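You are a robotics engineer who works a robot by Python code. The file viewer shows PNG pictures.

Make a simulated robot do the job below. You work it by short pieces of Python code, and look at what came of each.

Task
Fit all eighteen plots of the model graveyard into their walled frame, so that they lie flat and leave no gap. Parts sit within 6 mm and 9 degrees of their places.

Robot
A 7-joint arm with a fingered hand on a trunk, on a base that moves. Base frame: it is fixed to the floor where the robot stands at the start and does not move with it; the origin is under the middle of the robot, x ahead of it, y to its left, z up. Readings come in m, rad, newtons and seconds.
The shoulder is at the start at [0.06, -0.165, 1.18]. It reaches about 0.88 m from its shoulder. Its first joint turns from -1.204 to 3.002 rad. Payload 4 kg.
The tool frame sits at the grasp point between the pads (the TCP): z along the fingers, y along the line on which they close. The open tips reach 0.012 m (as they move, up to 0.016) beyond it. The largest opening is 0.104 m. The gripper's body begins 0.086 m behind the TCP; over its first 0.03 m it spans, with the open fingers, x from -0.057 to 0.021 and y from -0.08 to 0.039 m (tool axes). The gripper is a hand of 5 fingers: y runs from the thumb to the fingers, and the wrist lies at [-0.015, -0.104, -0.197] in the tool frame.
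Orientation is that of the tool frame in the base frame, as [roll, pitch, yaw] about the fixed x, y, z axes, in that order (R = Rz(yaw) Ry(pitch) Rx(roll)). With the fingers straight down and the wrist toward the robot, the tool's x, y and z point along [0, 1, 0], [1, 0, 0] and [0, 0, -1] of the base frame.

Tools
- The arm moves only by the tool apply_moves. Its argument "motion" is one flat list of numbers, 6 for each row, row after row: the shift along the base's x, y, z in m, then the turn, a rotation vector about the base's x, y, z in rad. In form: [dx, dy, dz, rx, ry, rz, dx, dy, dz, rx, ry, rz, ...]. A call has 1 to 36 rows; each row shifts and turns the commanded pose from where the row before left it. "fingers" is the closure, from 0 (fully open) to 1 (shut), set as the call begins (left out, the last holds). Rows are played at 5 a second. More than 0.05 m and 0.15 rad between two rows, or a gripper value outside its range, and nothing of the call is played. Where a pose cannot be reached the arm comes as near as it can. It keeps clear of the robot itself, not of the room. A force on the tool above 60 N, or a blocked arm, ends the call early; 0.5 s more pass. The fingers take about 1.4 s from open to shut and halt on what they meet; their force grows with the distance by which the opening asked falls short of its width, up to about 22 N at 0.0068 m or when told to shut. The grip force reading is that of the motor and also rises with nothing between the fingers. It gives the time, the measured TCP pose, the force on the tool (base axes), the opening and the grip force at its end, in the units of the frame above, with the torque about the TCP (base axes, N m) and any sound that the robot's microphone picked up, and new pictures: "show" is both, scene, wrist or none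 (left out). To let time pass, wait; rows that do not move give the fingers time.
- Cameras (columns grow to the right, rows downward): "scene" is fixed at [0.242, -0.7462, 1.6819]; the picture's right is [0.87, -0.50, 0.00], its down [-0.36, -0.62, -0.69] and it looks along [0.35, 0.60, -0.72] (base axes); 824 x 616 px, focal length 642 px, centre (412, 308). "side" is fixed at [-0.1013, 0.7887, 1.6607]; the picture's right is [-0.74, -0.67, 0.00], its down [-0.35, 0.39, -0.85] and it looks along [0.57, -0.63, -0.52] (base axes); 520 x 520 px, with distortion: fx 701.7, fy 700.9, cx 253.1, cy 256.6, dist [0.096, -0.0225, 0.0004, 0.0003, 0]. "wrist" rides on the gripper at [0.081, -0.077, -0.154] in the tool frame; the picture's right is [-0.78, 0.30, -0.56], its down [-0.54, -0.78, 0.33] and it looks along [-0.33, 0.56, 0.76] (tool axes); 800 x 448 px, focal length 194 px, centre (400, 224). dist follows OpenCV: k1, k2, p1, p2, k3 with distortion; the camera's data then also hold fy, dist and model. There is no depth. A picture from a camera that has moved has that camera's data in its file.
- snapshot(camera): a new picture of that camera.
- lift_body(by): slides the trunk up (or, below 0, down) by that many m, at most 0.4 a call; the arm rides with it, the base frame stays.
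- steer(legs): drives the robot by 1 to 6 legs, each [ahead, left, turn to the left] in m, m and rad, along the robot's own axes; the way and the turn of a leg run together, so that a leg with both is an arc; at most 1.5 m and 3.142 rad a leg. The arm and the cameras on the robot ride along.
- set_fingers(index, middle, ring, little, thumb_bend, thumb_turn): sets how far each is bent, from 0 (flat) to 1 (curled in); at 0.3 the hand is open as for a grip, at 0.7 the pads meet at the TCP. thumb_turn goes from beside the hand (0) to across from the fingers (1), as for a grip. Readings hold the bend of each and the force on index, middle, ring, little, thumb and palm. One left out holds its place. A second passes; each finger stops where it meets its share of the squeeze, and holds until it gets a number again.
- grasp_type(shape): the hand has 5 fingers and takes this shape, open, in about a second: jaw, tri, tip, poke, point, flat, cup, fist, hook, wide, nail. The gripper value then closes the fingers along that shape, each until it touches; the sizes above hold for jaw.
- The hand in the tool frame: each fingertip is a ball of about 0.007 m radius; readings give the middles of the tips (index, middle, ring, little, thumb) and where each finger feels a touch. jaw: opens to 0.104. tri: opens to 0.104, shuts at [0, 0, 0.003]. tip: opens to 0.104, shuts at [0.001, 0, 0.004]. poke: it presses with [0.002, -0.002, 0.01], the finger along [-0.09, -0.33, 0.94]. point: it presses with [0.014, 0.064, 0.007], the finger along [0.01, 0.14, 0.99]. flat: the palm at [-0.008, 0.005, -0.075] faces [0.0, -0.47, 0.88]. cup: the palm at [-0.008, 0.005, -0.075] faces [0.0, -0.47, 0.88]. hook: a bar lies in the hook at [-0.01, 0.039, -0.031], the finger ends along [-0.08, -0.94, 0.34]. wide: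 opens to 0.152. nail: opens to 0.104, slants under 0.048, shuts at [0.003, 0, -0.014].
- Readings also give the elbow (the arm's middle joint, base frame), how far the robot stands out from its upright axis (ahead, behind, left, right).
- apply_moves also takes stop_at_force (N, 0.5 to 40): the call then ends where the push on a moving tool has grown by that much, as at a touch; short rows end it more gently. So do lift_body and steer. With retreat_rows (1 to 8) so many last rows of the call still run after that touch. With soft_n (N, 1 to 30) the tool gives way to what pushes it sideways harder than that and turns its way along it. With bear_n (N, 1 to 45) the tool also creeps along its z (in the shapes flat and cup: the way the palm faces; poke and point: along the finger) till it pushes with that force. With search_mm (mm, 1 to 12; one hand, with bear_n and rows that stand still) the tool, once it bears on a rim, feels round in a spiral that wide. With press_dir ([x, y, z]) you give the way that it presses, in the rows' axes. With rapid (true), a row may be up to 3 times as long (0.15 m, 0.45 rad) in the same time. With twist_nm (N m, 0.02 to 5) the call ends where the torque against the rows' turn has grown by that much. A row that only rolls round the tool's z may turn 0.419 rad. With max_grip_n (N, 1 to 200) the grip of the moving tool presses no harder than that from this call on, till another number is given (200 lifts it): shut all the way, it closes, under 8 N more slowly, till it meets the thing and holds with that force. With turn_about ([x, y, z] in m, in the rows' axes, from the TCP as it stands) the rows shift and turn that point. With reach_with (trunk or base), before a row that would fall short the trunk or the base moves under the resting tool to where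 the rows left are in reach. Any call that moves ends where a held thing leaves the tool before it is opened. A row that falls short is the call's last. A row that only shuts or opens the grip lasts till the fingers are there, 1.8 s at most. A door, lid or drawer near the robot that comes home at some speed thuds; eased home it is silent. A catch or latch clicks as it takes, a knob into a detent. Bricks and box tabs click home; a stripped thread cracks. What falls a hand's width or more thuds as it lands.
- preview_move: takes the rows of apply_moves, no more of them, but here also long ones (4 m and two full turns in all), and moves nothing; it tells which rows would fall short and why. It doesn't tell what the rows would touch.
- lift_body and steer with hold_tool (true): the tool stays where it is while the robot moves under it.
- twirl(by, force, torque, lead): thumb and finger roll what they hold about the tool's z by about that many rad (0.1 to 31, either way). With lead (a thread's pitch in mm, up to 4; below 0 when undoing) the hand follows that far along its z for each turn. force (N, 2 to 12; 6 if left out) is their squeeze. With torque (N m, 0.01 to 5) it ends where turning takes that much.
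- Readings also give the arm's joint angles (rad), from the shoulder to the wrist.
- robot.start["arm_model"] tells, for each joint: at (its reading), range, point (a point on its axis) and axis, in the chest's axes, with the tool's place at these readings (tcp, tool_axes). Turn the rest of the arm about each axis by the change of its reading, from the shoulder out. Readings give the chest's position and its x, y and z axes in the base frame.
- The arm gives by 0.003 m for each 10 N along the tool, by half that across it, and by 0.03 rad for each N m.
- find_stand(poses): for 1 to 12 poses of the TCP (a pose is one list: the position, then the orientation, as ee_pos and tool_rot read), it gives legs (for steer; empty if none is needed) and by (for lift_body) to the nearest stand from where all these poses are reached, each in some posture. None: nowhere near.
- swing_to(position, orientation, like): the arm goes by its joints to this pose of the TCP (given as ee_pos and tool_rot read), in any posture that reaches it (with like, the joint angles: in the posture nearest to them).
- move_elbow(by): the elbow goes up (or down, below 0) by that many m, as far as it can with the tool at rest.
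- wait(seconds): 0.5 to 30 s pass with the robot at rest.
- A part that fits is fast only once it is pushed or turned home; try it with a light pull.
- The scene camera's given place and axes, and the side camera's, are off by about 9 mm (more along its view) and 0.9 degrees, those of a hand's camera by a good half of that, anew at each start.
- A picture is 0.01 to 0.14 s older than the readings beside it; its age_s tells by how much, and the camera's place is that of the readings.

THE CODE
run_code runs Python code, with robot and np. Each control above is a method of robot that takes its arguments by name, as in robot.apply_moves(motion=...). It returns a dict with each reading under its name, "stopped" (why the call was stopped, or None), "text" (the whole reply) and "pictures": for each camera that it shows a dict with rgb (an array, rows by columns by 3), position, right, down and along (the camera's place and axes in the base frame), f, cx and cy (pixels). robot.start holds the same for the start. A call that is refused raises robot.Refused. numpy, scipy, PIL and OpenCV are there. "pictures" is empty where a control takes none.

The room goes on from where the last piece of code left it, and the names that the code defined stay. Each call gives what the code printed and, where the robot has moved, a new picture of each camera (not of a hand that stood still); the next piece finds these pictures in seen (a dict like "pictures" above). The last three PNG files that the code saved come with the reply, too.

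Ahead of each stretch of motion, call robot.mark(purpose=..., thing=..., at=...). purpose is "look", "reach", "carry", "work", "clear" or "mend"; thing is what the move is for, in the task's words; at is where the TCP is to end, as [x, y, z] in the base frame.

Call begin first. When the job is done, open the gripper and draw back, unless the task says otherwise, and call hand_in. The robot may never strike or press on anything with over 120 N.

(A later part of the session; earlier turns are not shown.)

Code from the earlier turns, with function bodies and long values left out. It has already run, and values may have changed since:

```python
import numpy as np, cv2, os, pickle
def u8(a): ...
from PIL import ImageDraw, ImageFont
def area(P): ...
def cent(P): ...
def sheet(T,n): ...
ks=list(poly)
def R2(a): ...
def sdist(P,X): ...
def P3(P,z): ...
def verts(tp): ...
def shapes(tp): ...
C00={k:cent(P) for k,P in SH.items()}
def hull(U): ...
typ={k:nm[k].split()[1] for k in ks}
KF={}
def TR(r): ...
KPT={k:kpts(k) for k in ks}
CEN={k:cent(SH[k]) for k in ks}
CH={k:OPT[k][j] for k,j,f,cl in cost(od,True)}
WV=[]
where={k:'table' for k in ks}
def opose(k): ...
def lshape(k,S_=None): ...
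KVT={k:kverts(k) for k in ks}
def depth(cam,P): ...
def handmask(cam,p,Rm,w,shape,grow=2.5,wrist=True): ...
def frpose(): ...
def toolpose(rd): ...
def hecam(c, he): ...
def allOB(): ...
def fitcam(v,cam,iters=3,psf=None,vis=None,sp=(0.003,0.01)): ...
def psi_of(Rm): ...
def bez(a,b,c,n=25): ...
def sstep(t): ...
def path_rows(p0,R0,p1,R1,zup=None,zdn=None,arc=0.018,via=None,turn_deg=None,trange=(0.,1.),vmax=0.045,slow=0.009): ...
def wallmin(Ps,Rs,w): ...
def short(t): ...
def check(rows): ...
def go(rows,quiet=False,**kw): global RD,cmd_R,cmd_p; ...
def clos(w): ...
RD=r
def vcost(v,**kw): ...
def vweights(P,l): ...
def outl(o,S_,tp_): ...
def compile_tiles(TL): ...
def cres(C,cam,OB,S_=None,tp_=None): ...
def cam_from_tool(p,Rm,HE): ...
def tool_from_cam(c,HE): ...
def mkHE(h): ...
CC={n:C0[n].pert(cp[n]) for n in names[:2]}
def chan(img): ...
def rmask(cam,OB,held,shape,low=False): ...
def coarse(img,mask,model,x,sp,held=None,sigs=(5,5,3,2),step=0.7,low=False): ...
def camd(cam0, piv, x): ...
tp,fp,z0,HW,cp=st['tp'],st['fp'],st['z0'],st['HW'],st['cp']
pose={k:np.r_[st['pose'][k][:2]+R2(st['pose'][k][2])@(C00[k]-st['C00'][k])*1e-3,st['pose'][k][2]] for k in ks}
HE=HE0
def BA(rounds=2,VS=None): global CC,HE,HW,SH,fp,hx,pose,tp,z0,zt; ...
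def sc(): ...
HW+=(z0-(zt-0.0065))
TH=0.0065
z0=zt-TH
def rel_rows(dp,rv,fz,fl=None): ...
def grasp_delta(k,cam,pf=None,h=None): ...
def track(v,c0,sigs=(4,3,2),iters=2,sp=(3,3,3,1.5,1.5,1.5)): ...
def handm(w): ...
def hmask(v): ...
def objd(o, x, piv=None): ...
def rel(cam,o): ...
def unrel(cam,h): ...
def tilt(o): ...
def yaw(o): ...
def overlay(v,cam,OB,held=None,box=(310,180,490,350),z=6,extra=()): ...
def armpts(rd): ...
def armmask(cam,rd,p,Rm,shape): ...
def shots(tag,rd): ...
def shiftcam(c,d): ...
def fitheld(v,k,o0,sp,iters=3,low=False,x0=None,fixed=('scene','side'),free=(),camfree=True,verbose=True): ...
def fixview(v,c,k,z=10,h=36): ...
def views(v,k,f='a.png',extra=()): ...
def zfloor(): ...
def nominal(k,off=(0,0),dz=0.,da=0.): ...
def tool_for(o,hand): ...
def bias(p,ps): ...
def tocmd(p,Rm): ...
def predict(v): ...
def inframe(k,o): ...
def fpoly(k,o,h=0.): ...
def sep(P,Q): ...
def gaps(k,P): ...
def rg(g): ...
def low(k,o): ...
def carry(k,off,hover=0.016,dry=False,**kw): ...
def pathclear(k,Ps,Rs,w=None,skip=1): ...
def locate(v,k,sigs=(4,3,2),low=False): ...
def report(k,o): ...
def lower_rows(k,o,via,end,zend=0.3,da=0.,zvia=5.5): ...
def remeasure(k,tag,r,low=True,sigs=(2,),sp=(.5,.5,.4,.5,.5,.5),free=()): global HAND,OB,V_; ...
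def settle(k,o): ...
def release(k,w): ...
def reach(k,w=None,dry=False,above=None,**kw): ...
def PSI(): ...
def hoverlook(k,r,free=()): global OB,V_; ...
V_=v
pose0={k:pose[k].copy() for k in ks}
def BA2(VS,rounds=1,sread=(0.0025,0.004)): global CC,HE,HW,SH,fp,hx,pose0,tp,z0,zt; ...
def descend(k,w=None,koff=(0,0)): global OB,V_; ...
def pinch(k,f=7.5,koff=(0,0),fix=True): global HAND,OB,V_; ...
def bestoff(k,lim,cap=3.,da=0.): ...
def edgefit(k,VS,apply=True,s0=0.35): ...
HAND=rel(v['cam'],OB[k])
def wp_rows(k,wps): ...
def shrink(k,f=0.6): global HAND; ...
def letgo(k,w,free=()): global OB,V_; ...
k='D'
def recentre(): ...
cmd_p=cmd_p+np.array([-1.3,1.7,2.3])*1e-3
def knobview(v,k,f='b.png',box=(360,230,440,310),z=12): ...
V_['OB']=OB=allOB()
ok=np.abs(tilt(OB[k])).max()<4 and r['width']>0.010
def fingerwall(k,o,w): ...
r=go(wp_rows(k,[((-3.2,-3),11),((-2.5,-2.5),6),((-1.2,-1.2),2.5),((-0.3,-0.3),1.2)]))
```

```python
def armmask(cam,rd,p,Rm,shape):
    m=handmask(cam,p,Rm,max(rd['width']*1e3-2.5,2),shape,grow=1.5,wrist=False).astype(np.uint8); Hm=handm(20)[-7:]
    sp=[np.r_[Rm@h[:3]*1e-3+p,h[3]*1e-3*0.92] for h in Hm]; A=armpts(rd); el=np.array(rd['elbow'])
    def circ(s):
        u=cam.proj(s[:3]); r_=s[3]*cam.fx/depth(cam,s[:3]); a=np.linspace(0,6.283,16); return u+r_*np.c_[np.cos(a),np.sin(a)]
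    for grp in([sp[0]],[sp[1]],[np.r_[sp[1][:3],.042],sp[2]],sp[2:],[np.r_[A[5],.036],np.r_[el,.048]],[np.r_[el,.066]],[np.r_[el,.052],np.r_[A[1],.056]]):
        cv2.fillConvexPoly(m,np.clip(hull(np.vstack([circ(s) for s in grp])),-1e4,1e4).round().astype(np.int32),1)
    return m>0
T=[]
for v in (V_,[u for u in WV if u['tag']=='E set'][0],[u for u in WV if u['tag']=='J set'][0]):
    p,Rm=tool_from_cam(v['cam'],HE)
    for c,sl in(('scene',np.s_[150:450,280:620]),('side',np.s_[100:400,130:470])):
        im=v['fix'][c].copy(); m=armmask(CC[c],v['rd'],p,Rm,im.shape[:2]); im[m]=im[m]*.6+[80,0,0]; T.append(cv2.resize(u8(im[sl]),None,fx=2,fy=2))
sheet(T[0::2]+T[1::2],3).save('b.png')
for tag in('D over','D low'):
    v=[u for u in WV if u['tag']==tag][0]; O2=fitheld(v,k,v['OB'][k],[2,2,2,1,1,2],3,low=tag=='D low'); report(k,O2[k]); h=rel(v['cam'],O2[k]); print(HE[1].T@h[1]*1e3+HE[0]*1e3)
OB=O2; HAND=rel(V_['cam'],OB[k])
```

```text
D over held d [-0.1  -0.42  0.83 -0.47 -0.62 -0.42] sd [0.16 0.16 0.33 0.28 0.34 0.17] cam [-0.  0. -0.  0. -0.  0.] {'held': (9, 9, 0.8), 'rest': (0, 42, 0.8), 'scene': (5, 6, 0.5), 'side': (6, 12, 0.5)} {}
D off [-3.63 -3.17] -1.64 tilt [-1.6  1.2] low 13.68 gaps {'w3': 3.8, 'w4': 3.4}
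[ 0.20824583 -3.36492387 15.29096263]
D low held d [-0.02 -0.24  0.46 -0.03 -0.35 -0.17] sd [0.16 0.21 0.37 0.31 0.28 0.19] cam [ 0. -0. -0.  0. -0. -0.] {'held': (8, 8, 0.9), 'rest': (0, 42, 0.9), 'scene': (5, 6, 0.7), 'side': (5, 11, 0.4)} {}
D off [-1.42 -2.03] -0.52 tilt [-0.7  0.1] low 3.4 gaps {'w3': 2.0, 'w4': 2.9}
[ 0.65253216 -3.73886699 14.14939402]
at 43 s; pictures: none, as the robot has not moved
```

```python
shrink(k,0.7)
r=go(wp_rows(k,[((0.6,0.7),1.5),((0.7,0.8),-0.3)])); o=remeasure(k,'set',r,sigs=None,sp=(.4,.4,.3,.4,.4,.5)); views(V_,k)
```

```text
t43.7 p[ 0.7128 -0.0074  0.8873] psi92.3 err[-0.1 -0.5  1.7] [ 7. -1.  1.] F[-1.0, -1.0, 3.4] w8.6 g7.6 ff7.8,0.1,0.0,9.0 elb[ 0.54 -0.37  1.12] q[ 1.11  0.77 -1.34  1.61  1.67 -1.   -0.75] {'touch': [[0.0003, 0.0054, 0.0038], None, None, None, [0.0005, -0.012, 0.0037]], "joints allow a turn about the tool's z of": [3.316, -2.443]}
D set fit 0.9 7.9 46 vision-reading [-0.2  2.1 -0.8] [2. 2. 2.] vision-cmd [-0.3  1.6  0.9]
D set held d [-0.18 -0.04  0.04  0.22 -0.44 -0.07] sd [0.14 0.16 0.25 0.27 0.31 0.19] cam [-0.2  0.1  0.1 -0.1  0.1  0. ] {'held': (9, 9, 0.9), 'rest': (0, 45, 1.0), 'scene': (6, 7, 0.5), 'side': (4, 10, 0.3)} {}
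D off [0.34 0.72] -0.15 tilt [-0.8 -0.7] low 0.3 gaps {'w3': 0.4, 'w4': 0.3}
at 44 s; pictures: scene, wrist, side, a.png
```

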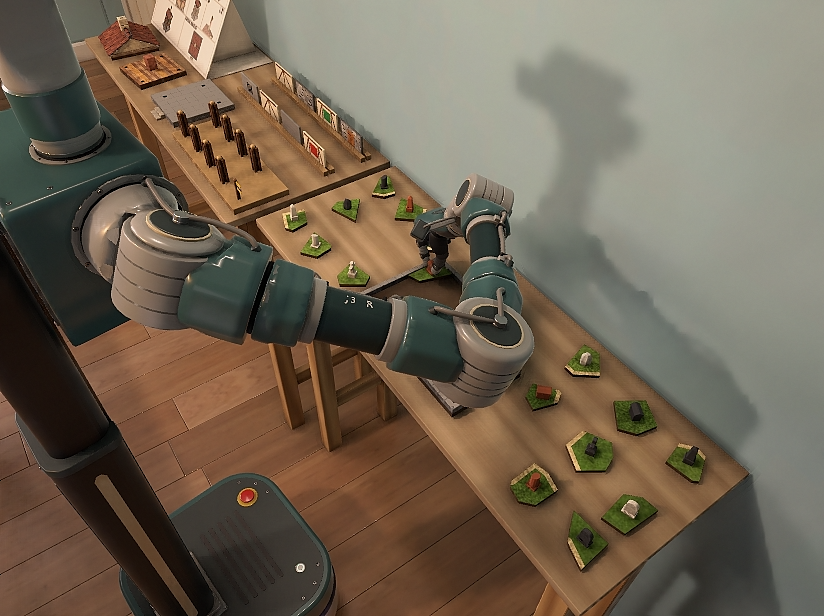

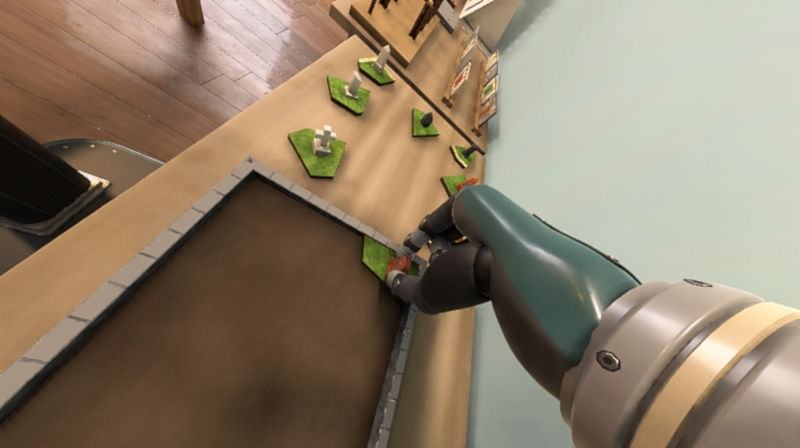

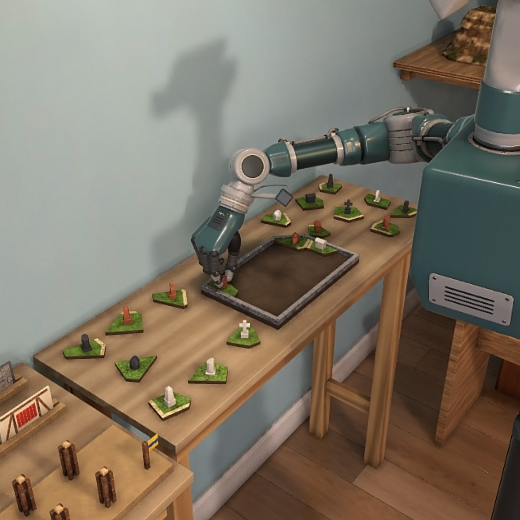

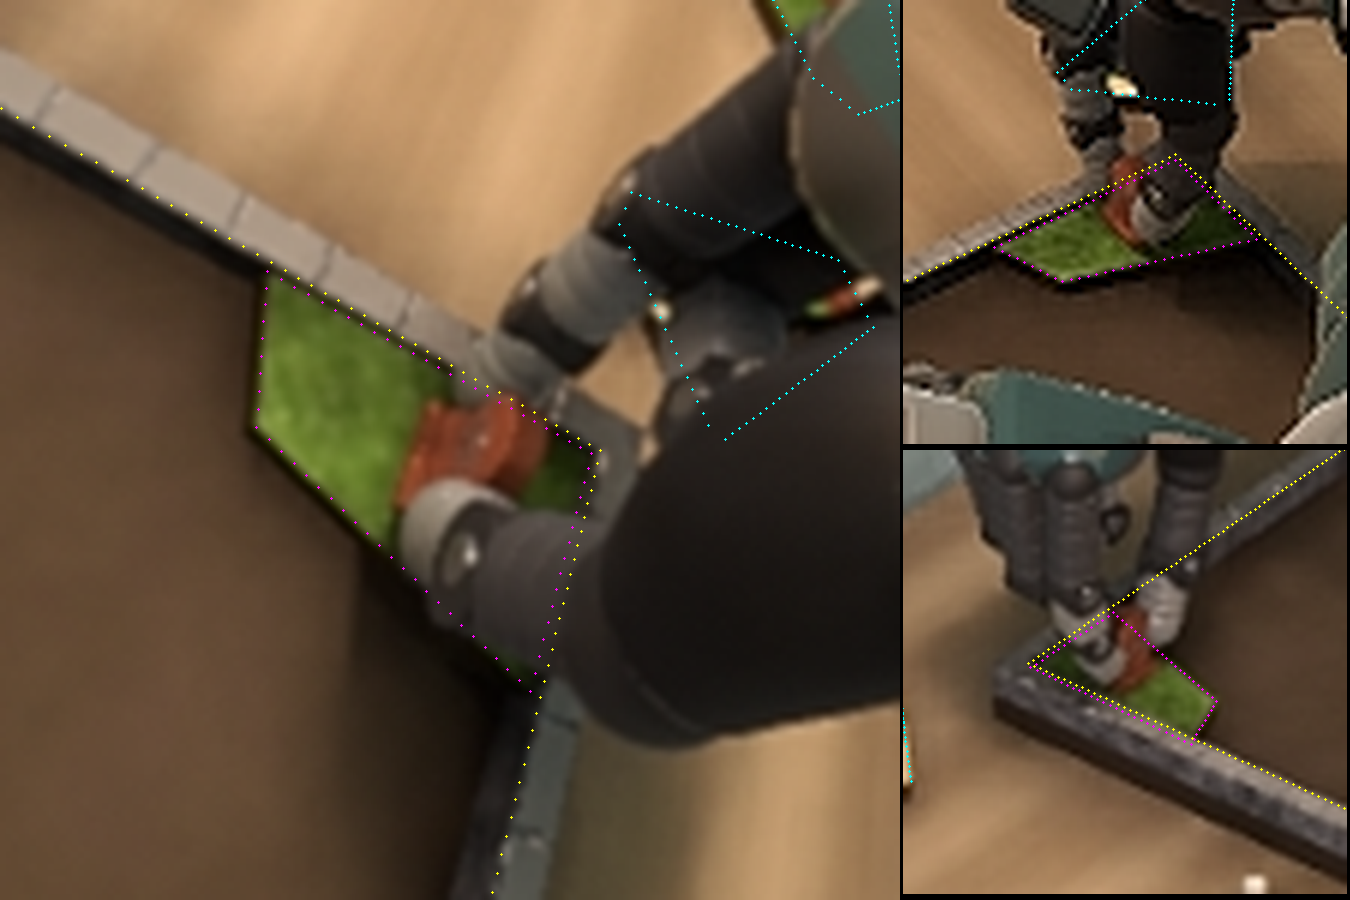

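```python
print(RD['bend'])
letgo(k,24); print(RD['bend'],RD['fingertips'])
k='M'; CH[k]['h']=16.5; r=reach(k,w=29)
if r: hoverlook(k,r)
```

```text
[0.67, 1.0, 1.0, 1.0, 0.64, 1.0]
t46.0 p[ 0.713  -0.0074  0.8876] psi92.3 err[ 0.1 -0.5  2. ] [ 7. -1.  1.] F[0.3, 0.5, 0.1] w24.3 g0.1 ff0.0,0.0,0.1,0.0 elb[ 0.54 -0.37  1.12] q[ 1.11  0.77 -1.33  1.61  1.67 -1.   -0.75] {'mean force': [-0.56, 0.05, 0.21], "joints allow a turn about the tool's z of": [3.316, -2.443]}
D open fit 0.95 6.4 53 vision-reading [-0.5  2.1 -0.7] [1. 1. 2.] vision-cmd [-0.4  1.6  1.3]
D open held d [0. 0. 0. 0. 0. 0.] sd [1. 1. 1. 1. 1. 1.] cam [-0.   0.  -0.  -0.1  0.   0. ] {'rest': (0, 52, 1.0), 'scene': (0, 6, 0.4), 'side': (0, 11, 0.4)} {'D': [-0.0, -0.0, -0.2]}
D off [0.41 0.8 ] -0.48 tilt [0. 0.] low 0.0 gaps {'w3': 0.3, 'w4': 0.1}
[0.6, 0.94, 0.95, 0.98, 0.61, 1.0] [[-0.0003, 0.0203, 0.004], [-0.0085, -0.0041, -0.0491], [-0.0256, -0.0066, -0.0565], [-0.037, -0.0066, -0.0645], [-0.0003, -0.0199, 0.0034]]
24 rows; wall 73 clear (9.2, 'D') 
t51.2 p[ 0.7075 -0.5361  0.9018] psi-70.7 err[-0.6  0.9 -1.5] [ 5.  3. -3.] F[0.4, -0.3, 0.2] w27.4 g0.1 ff0.0,0.1,0.0,0.0 elb[ 0.37 -0.52  1.21] q[ 0.91  1.54 -1.26  1.67  0.83 -1.29  1.79] {"joints allow a turn about the tool's z of": [2.269, -1.047]}
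M hover fit 1.69 5.5 60 vision-reading [-1.2 -2.1 -0.4] [-5. -0.  2.] vision-cmd [-1.8 -1.2 -1.9]
M hover held d [0. 0. 0. 0. 0. 0.] sd [1. 1. 1. 1. 1. 1.] cam [ 0.1 -0.1 -0.2  0.4  0.3  0. ] {'rest': (0, 60, 1.7)} {'M': [0.2, 0.1, 0.3]}
to go [  0.6   1.2 -21.9] [-4. -1. 11.]
at 51 s; pictures: scene, wrist, side, b.png, a.png
```

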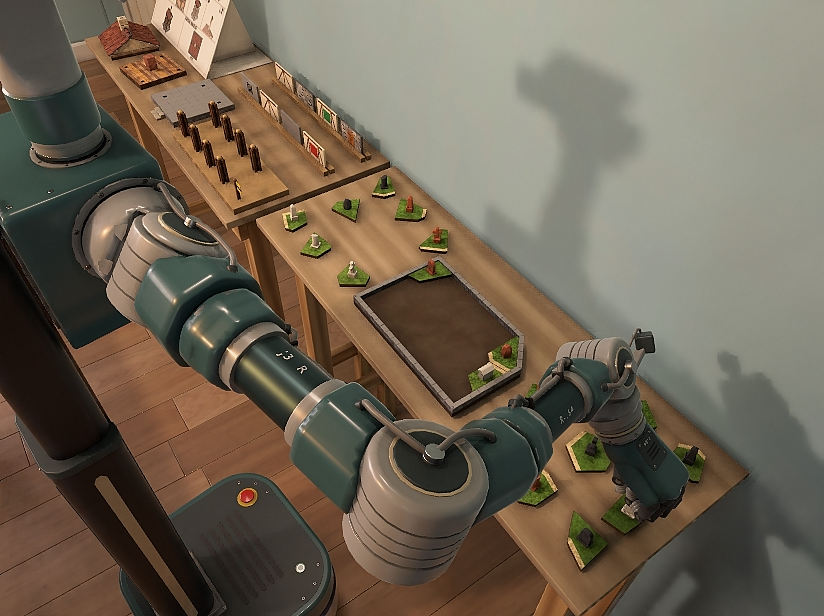

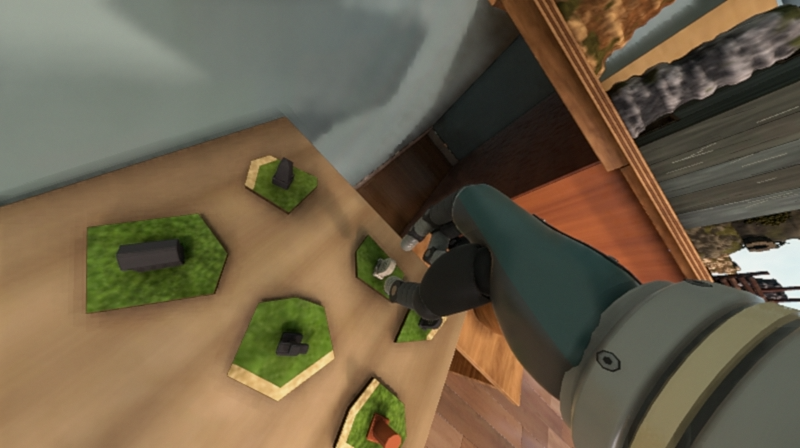

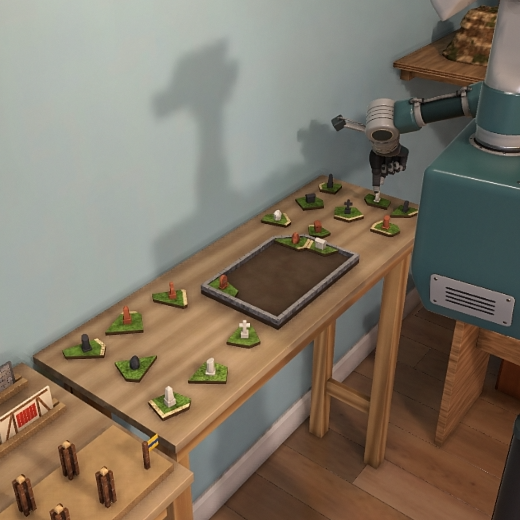

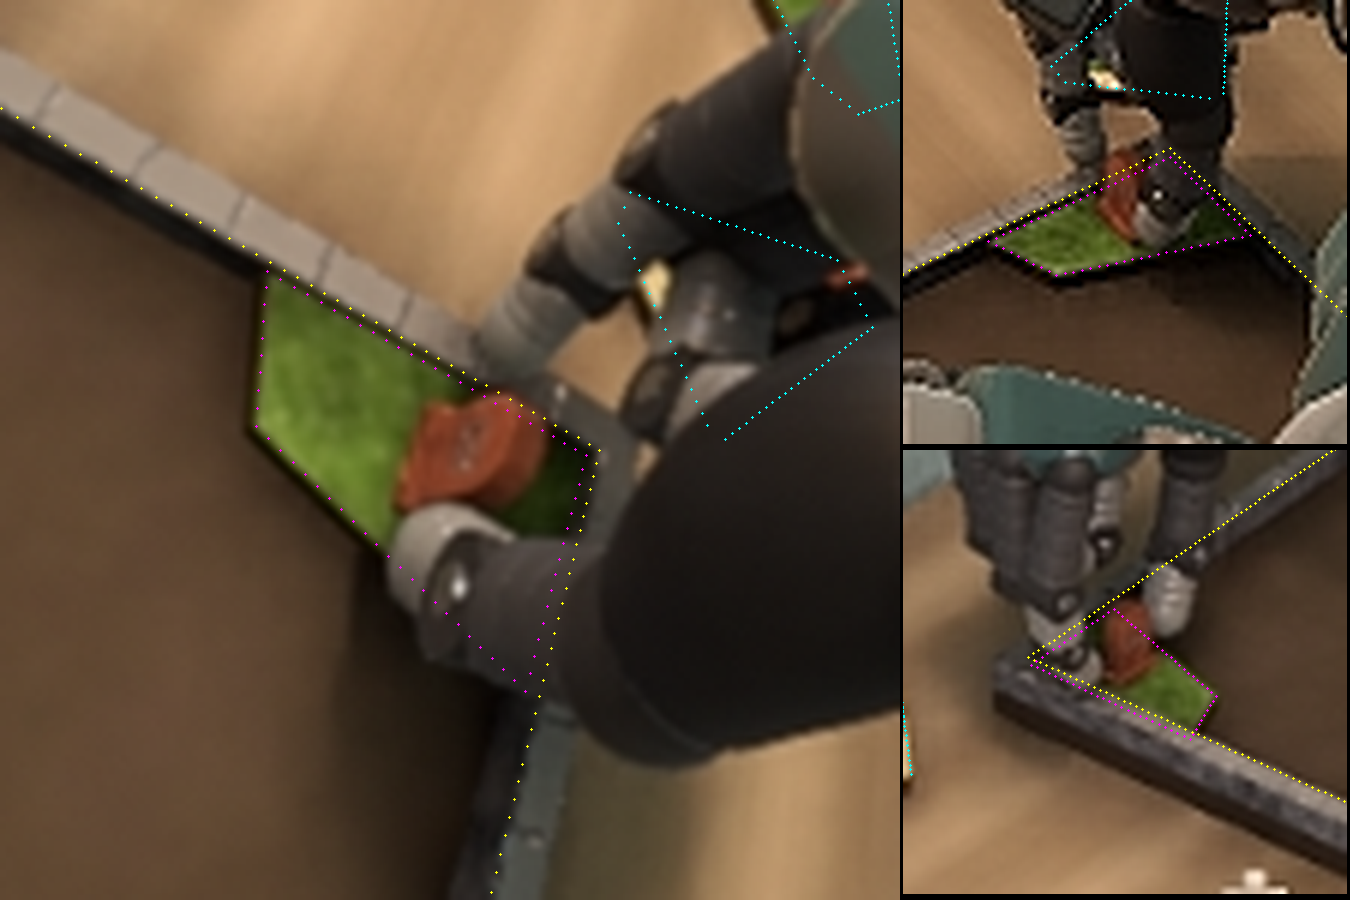

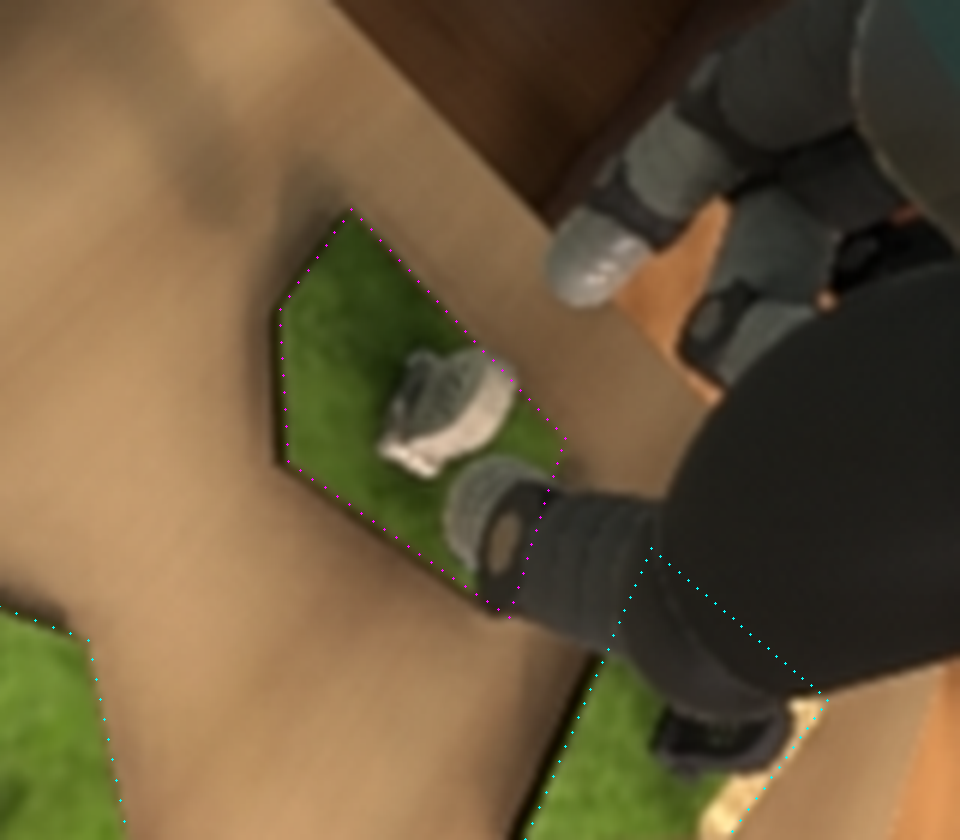

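```python
e=descend(k)
for v in WV: v.pop('CT',None)
use=[v for i,v in enumerate(WV) if i<5 or v['tag'] in('J over','J open','E hover','E down','E over','D hover','D down','D over','M hover','M down')]
SH=shapes(tp); EO={q:np.zeros(len(SH[q])) for q in ks}
BA2(use,2,sread=(0.002,0.004)); recentre()
for q in 'JED': report(q,opose(q))
```

```text
t52.3 p[ 0.7086 -0.5345  0.88  ] psi-69.8 err[-0.1  1.4 -1.4] [-1. -1.  2.] F[0.0, 0.2, 0.7] w27.4 g0.0 ff0.0,0.0,0.0,0.0 elb[ 0.37 -0.52  1.21] q[ 0.87  1.51 -1.28  1.65  0.8  -1.25  1.82] {"joints allow a turn about the tool's z of": [2.094, -0.873]}
M down fit 1.57 5.3 62 vision-reading [-1.3 -3.7 -0.5] [1. 2. 1.] vision-cmd [-1.4 -2.3 -1.9]
left to go, tool axes [ 0.1 -1.1  0.2] [ 2.  2. -4.]
0 500 2417 [171.23 271.73  45.44  45.72   0.63   0.73] [ 0.56858343 -0.00421578  0.07995773] 0.8534 0.02159 [ 0.5   5.47  4.34 -6.01  2.53  7.64] shape change {'A': 0.9, 'B': 0.7, 'C': 0.6, 'D': 0.5, 'E': 0.8, 'F': 0.4, 'G': 0.6, 'H': 0.8, 'I': 0.6, 'J': 0.7, 'K': 0.5, 'L': 0.6, 'M': 0.6, 'N': 0.6, 'O': 0.7, 'P': 0.7, 'Q': 0.7, 'R': 0.4} 51
1 494 2308 [170.95 271.28  45.33  45.62   0.63   0.75] [ 0.56861185 -0.00442449  0.08009043] 0.8537 0.02158 [ 0.51  5.45  4.34 -6.27  2.64  7.78] shape change {'A': 0.5, 'B': 0.4, 'C': 0.3, 'D': 0.3, 'E': 0.5, 'F': 0.2, 'G': 0.3, 'H': 0.5, 'I': 0.4, 'J': 0.5, 'K': 0.2, 'L': 0.3, 'M': 0.3, 'N': 0.3, 'O': 0.5, 'P': 0.4, 'Q': 0.4, 'R': 0.1} 55
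start 0.44 [-1.7 -0.4  1.3  0.1  0.1 -1.4]
stand 0.45 [-0.8  0.2  1.2 -0.4  1.6  1.5]
stand2 0.49 [-0.4 -0.1  1.2 -1.1  2.   1.4]
J hover 0.48 [-1.   0.4 -0.4 -0.6 -1.2 -0.2]
J down 0.51 [-0.5  1.1 -0.5 -0.5  1.6 -1. ]
J over 0.54 [-0.4 -0.4  0.2  0.4 -0.3  0.3]
J open 0.61 [ 0.2 -0.5 -0.7  0.5  0.2  0.9]
E hover 0.44 [ 1.3 -0.1 -0.3  0.  -0.3  1.3]
E down 0.54 [ 0.8  0.9 -0.1 -0.1 -0.5 -0.7]
E over 0.56 [ 0.8 -0.3 -0.3 -0.2 -0.3 -1.4]
D hover 0.48 [ 0.8 -0.2  0.2  0.5  0.1 -0.2]
D down 0.41 [ 1.2  0.4  0.1  0.3 -1.2  0.6]
D over 0.48 [ 0.2  0.1 -0.7  0.1  0.2 -0.9]
M hover 0.69 [-0.8 -0.2 -0.2 -1.2  0.6  1.7]
M down 0.64 [-1.  -1.7 -0.   1.7  2.1  1. ]
[ 0.1  0.2 -0.   0.1  0.2  1.1 -0.6 -0.1]
A [-0.6  1.1] B [-0.6  0.8] C [-0.2  0.6] D [-0.5  0.3] E [-0.4  1.2] F [-0.1  0.4] G [-0.5  0.7] H [-0.4  1. ] I [-0.2  0.8] J [-0.3  1.1] K [-0.4  0.6] L [-0.4  0.3] M [-0.6  0.6] N [-0.4  0.8] O [-0.1  1. ] P [-0.2  0.9] Q [-0.4  0.9] R [-0.1  0.2] 
J off [ 0.52 -0.75] 0.46 tilt [0. 0.] low 0.0 gaps {'w1': -0.3, 'E': 0.3}
E off [-0.28 -0.56] -0.09 tilt [0. 0.] low 0.0 gaps {'w1': 0.2, 'w2': 0.5, 'w3': 1.0, 'J': 0.3}
D off [0.41 0.8 ] -0.48 tilt [0. 0.] low 0.0 gaps {'w3': 0.2, 'w4': -0.4}
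at 52 s; pictures: scene, wrist, side
```

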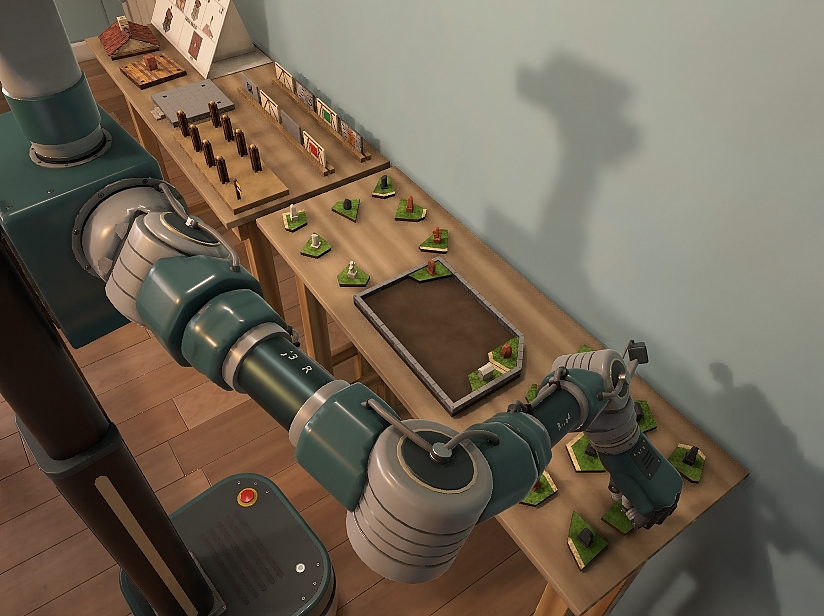

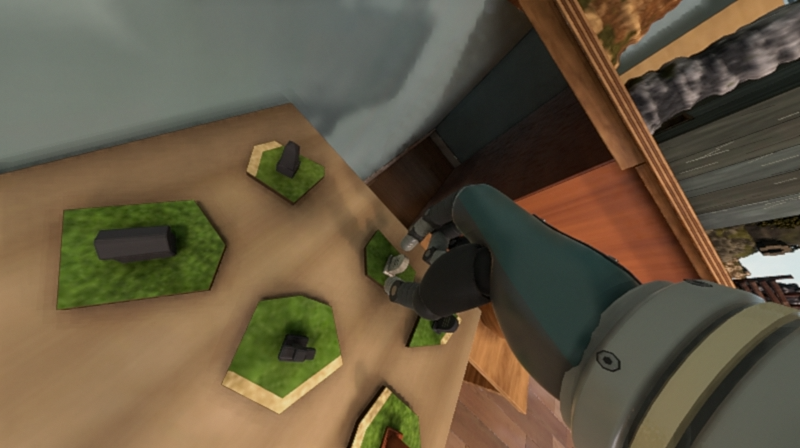

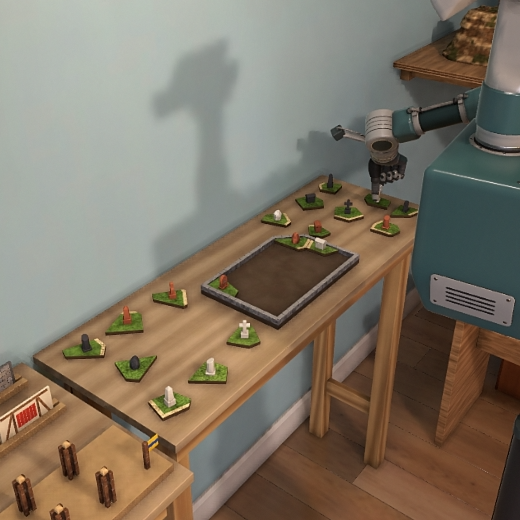

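```python
V_['OB']=OB=allOB(); edgefit(k,WV[-2:],s0=0.2); V_['OB']=OB=allOB(); knobview(V_,k,'c.png'); print(tool_from_cam(V_['cam'],HE)[1].T@grasp_delta(k,V_['cam'])[0]*1e3)
def inhand(): return (HE[1].T@HAND[1]*1e3+HE[0]*1e3).round(1)
def pinch(k,f=7.5,koff=(0,0),fix=True):
    global V_,OB,HAND
    u=V_; dp,rv,pd=grasp_delta(k,u['cam']); dp=dp+np.r_[np.array(koff)*1e-3,0]
    rows=np.array([np.r_[dp,rv]]+[np.zeros(6)]*5) if fix else np.zeros((1,6))
    r=go(rows,fingers=1.0,max_grip_n=f); o0=opose(k); where[k]='hand'
    V_=v=shots(k+' shut',r); c0=predict(v); HAND=rel(c0,o0); cam=locate(v,k,sigs=None,low=True); o0=(o0[0],o0[1]+[0,0,0.0006])
    x0=coarse(v['rgb'],hmask(v),lambda x:(cam,dict(allOB(),**{k:objd(o0,np.r_[x[:2],0,0,0,x[2]])})),np.zeros(3),np.array([2,2,3.]),held=k,sigs=(2.5,2),low=True)
    OB=fitheld(v,k,o0,[2,2,0.5,.8,.8,3],4,x0=np.r_[x0[:2],0,0,0,x0[2]],low=True); HAND=rel(v['cam'],OB[k])
    print('tilt',tilt(OB[k]).round(1),'lowest corner over table',round((P3(lshape(k),-TH)@OB[k][0].T+OB[k][1])[:,2].min()*1e3-z0*1e3,2),'in hand',inhand(),r['fingertips'][0],r['fingertips'][4]); views(v,k); return r
r=pinch(k)
ok=np.abs(tilt(OB[k])).max()<4 and r['width']>0.006 and min(r['finger forces'][0],r['finger forces'][4])>2
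if ok:
    shrink(k); r=carry(k,(-3,-4.5),hover=0.014)
    if r: o=remeasure(k,'over',r,low=False,sigs=(4,3,2),sp=(.8,.8,.8,.7,.7,.8),free=['D']); views(V_,k,'b.png'); print(inhand())
```

```text
M edges [-0.01 -0.11  0.02 -0.03 -0.06] pose [0.09 0.14 0.1 ]
[ 0.06433597 -0.87539904  0.26833643]
t54.0 p[ 0.7075 -0.5335  0.8808] psi-70.3 err[-1.   1.5 -0.4] [ 0. -2.  5.] F[0.5, 0.2, 0.2] w11.6 g8.2 ff6.9,0.1,0.0,7.0 elb[ 0.37 -0.52  1.21] q[ 0.87  1.51 -1.28  1.65  0.8  -1.25  1.83] {'mean force': [-0.09, 0.03, 0.0], 'touch': [[0.0002, 0.0091, 0.0043], None, None, None, [-0.0013, -0.0066, 0.0027]], "joints allow a turn about the tool's z of": [2.094, -1.047]}
M shut fit 1.31 5.9 56 vision-reading [-0.1 -1.6 -0.7] [0. 3. 0.] vision-cmd [-1.  -0.1 -1. ]
M shut held d [ 0.41 -0.58 -0.68  0.18  0.02  0.46] sd [0.14 0.15 0.23 0.29 0.29 0.14] cam [ 0.1  0.  -0.2  0.1 -0.1 -0. ] {'held': (8, 8, 0.8), 'rest': (0, 56, 1.3), 'scene': (4, 22, 0.7), 'side': (6, 11, 0.5)} {}
tilt [ 0.  -0.3] lowest corner over table -0.21 in hand [ 0.3  0.9 19.8] [0.0004, 0.0131, 0.0037] [-0.0001, -0.0114, 0.0034]
26 rows; wall 82 clear (14.1, 'D') 
t59.7 p[ 0.7094 -0.0529  0.9055] psi93.8 err[-0.1  0.5 -0.1] [-1. -1.  1.] F[-0.1, -0.4, -0.6] w12.5 g7.5 ff7.3,0.1,0.0,7.3 elb[ 0.52 -0.4   1.13] q[ 1.1   0.9  -1.29  1.67  1.74 -1.03 -0.84] {'touch': [[0.0008, 0.0102, 0.0046], None, None, None, [0.0006, -0.0058, 0.0029]], "joints allow a turn about the tool's z of": [3.316, -2.443]}
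M over fit 0.82 6.6 47 vision-reading [-0.4  0.6 -0.6] [ 1.  2. -0.] vision-cmd [-0.5  1.2 -0.8]
M over held d [-0.79 -0.47  0.63 -0.33 -0.05 -0.87] sd [0.14 0.18 0.35 0.29 0.32 0.16] cam [ 0.1  0.1 -0.2 -0.   0.1 -0. ] {'held': (8, 8, 0.7), 'rest': (0, 40, 0.8), 'scene': (6, 10, 0.4), 'side': (4, 11, 0.7)} {'D': [0.1, 0.1, 0.0]}
M off [-4.18 -4.12] -1.64 tilt [-0.1  0.7] low 13.34 gaps {'w3': 4.7, 'D': 6.8}
[ 1.2  0.4 19. ]
at 60 s; pictures: scene, wrist, side, c.png, a.png, b.png
```

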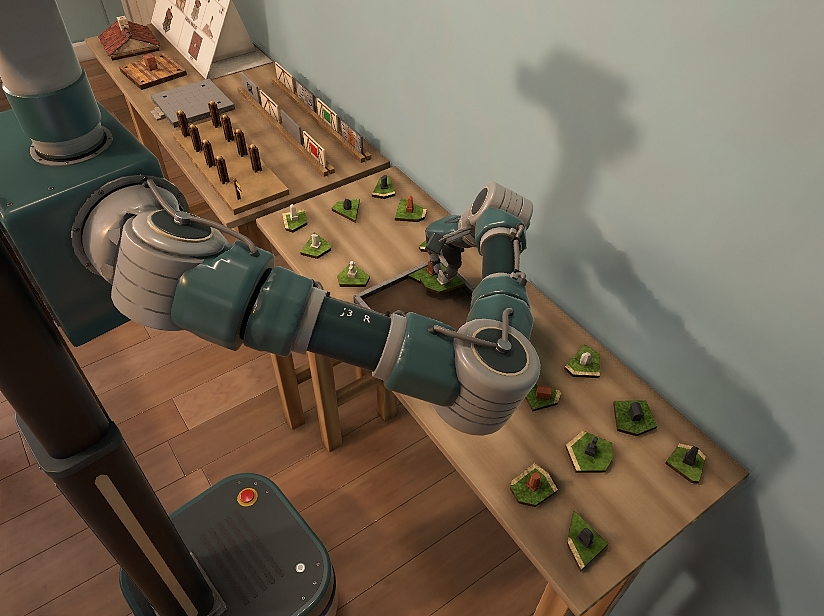

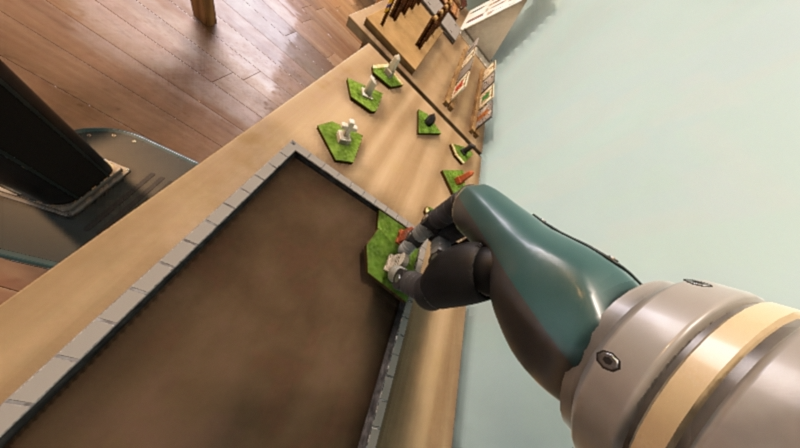

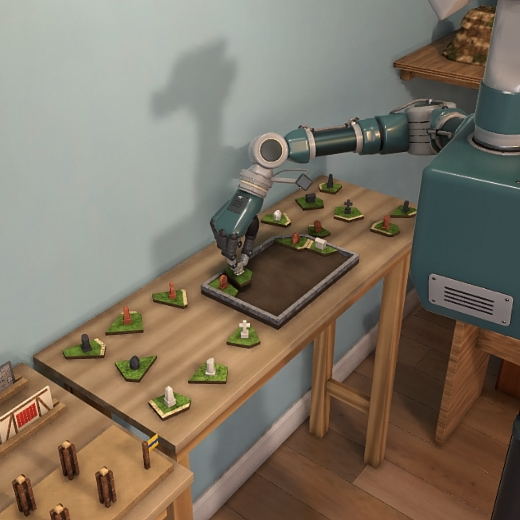

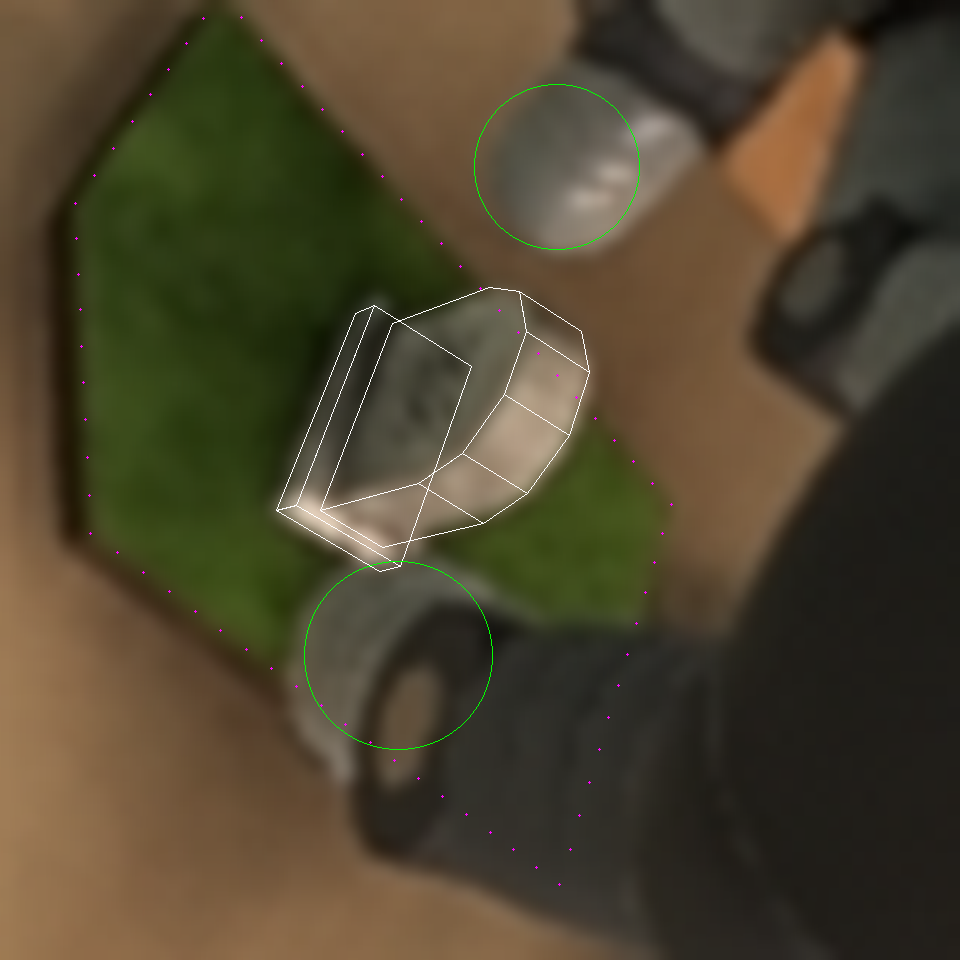

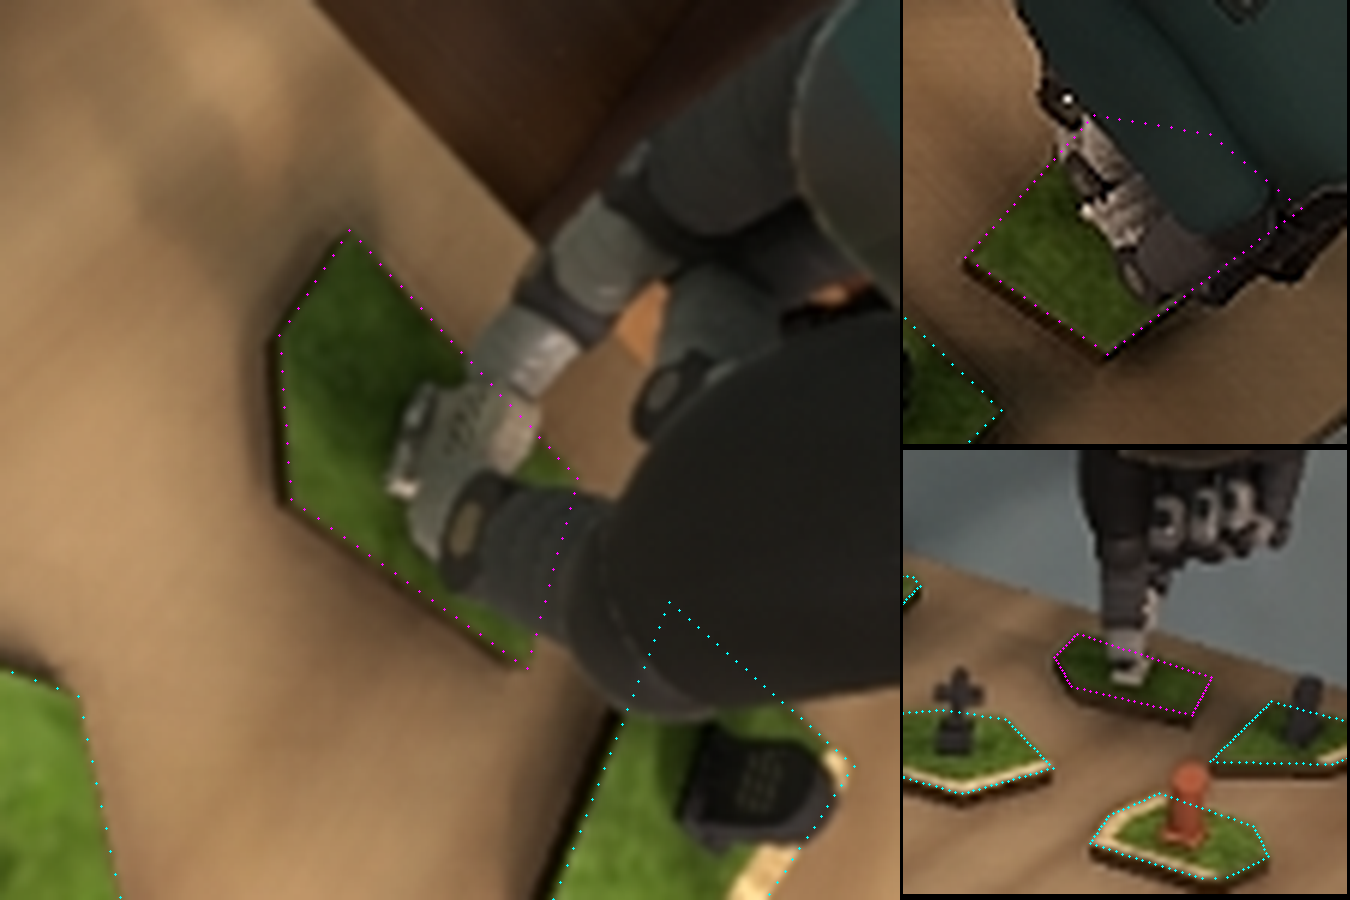

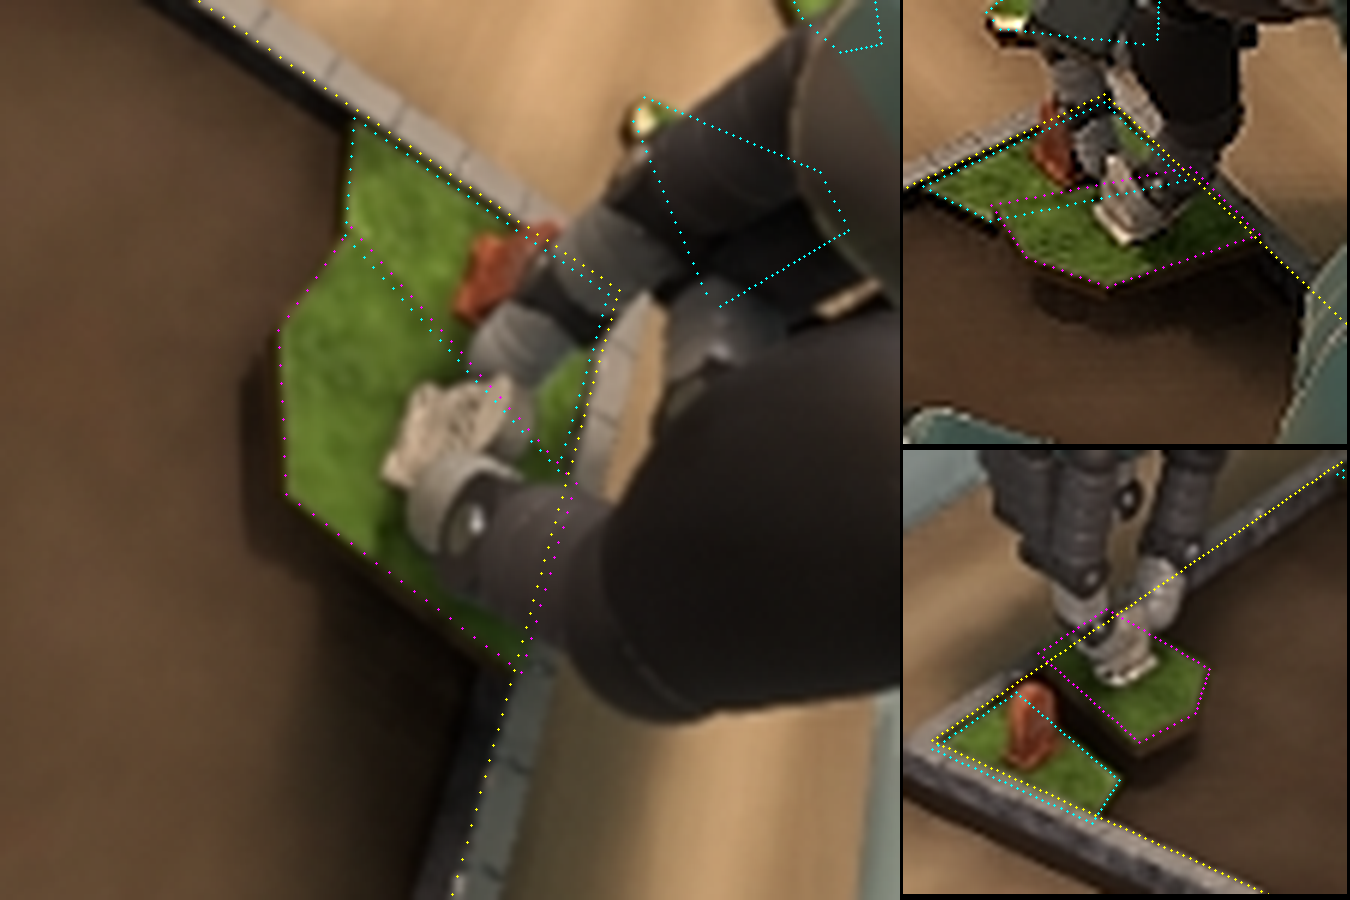

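```python
def fingerclear(k,o,w):
    p,Rm=tool_for(o,HAND); Hm=handm(w)[:-7]; Pw=Hm[:,:3]*1e-3@Rm.T+p; out={}
    for q in ks:
        if where[q]=='frame' and q!=k and np.linalg.norm(pose[q][:2]-p[:2])<0.08:
            P=(KPT[q]*1e-3)@opose(q)[0].T+opose(q)[1]; out[q]=round(float((np.linalg.norm(Pw[:,None]-P[None],axis=2)*1e3-Hm[:,3:4]).min()),1)
    return out
def adopt(qs):
    for q in qs: pose[q]=np.r_[OB[q][1][:2],yaw(OB[q])]
adopt('D'); end=(0.5,1.2)
print(rg(gaps(k,SH[k]+end)),[fingerclear(k,nominal(k,end),w) for w in(12,18,20,22)])
shrink(k,0.8)
r=go(wp_rows(k,[((-3,-3),11),((-2.2,-2),6),((-1,-0.6),2.5),((-0.2,0.4),1.0)])); o=remeasure(k,'low',r,free=['D']); views(V_,k); print(inhand())
```

```text
{'w3': 0.3, 'D': 0.8} [{'D': 2.6}, {'D': 1.1}, {'D': 0.3}, {'D': -0.4}]
t60.9 p[ 0.7118 -0.0499  0.8915] psi95.5 err[-1.3 -1.2 -1.4] [0. 1. 2.] F[0.3, -0.6, -0.2] w12.4 g8.0 ff7.0,0.0,0.0,7.0 elb[ 0.53 -0.39  1.12] q[ 1.08  0.87 -1.28  1.63  1.75 -1.03 -0.91] {'touch': [[0.0005, 0.0103, 0.0036], None, None, None, [0.0006, -0.0068, 0.0025]], "joints allow a turn about the tool's z of": [3.316, -2.443]}
M low fit 0.87 6.5 48 vision-reading [0.3 1.9 0.4] [-0.  1.  1.] vision-cmd [-1.   0.7 -1. ]
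M low held d [ 0.22  0.16 -0.22  0.3   0.05 -0.06] sd [0.13 0.16 0.27 0.23 0.28 0.16] cam [ 0.   0.1 -0.1  0.  -0.   0. ] {'held': (8, 8, 1.0), 'rest': (0, 44, 0.8), 'scene': (5, 10, 0.4), 'side': (6, 12, 0.5)} {'D': [0.2, 0.1, 0.1]}
M off [-0.66  0.06] 0.06 tilt [ 0.1 -0.6] low 0.39 gaps {'w3': 1.4, 'D': 2.1}
[ 1.   0.4 19.1]
at 61 s; pictures: scene, wrist, side, a.png
```

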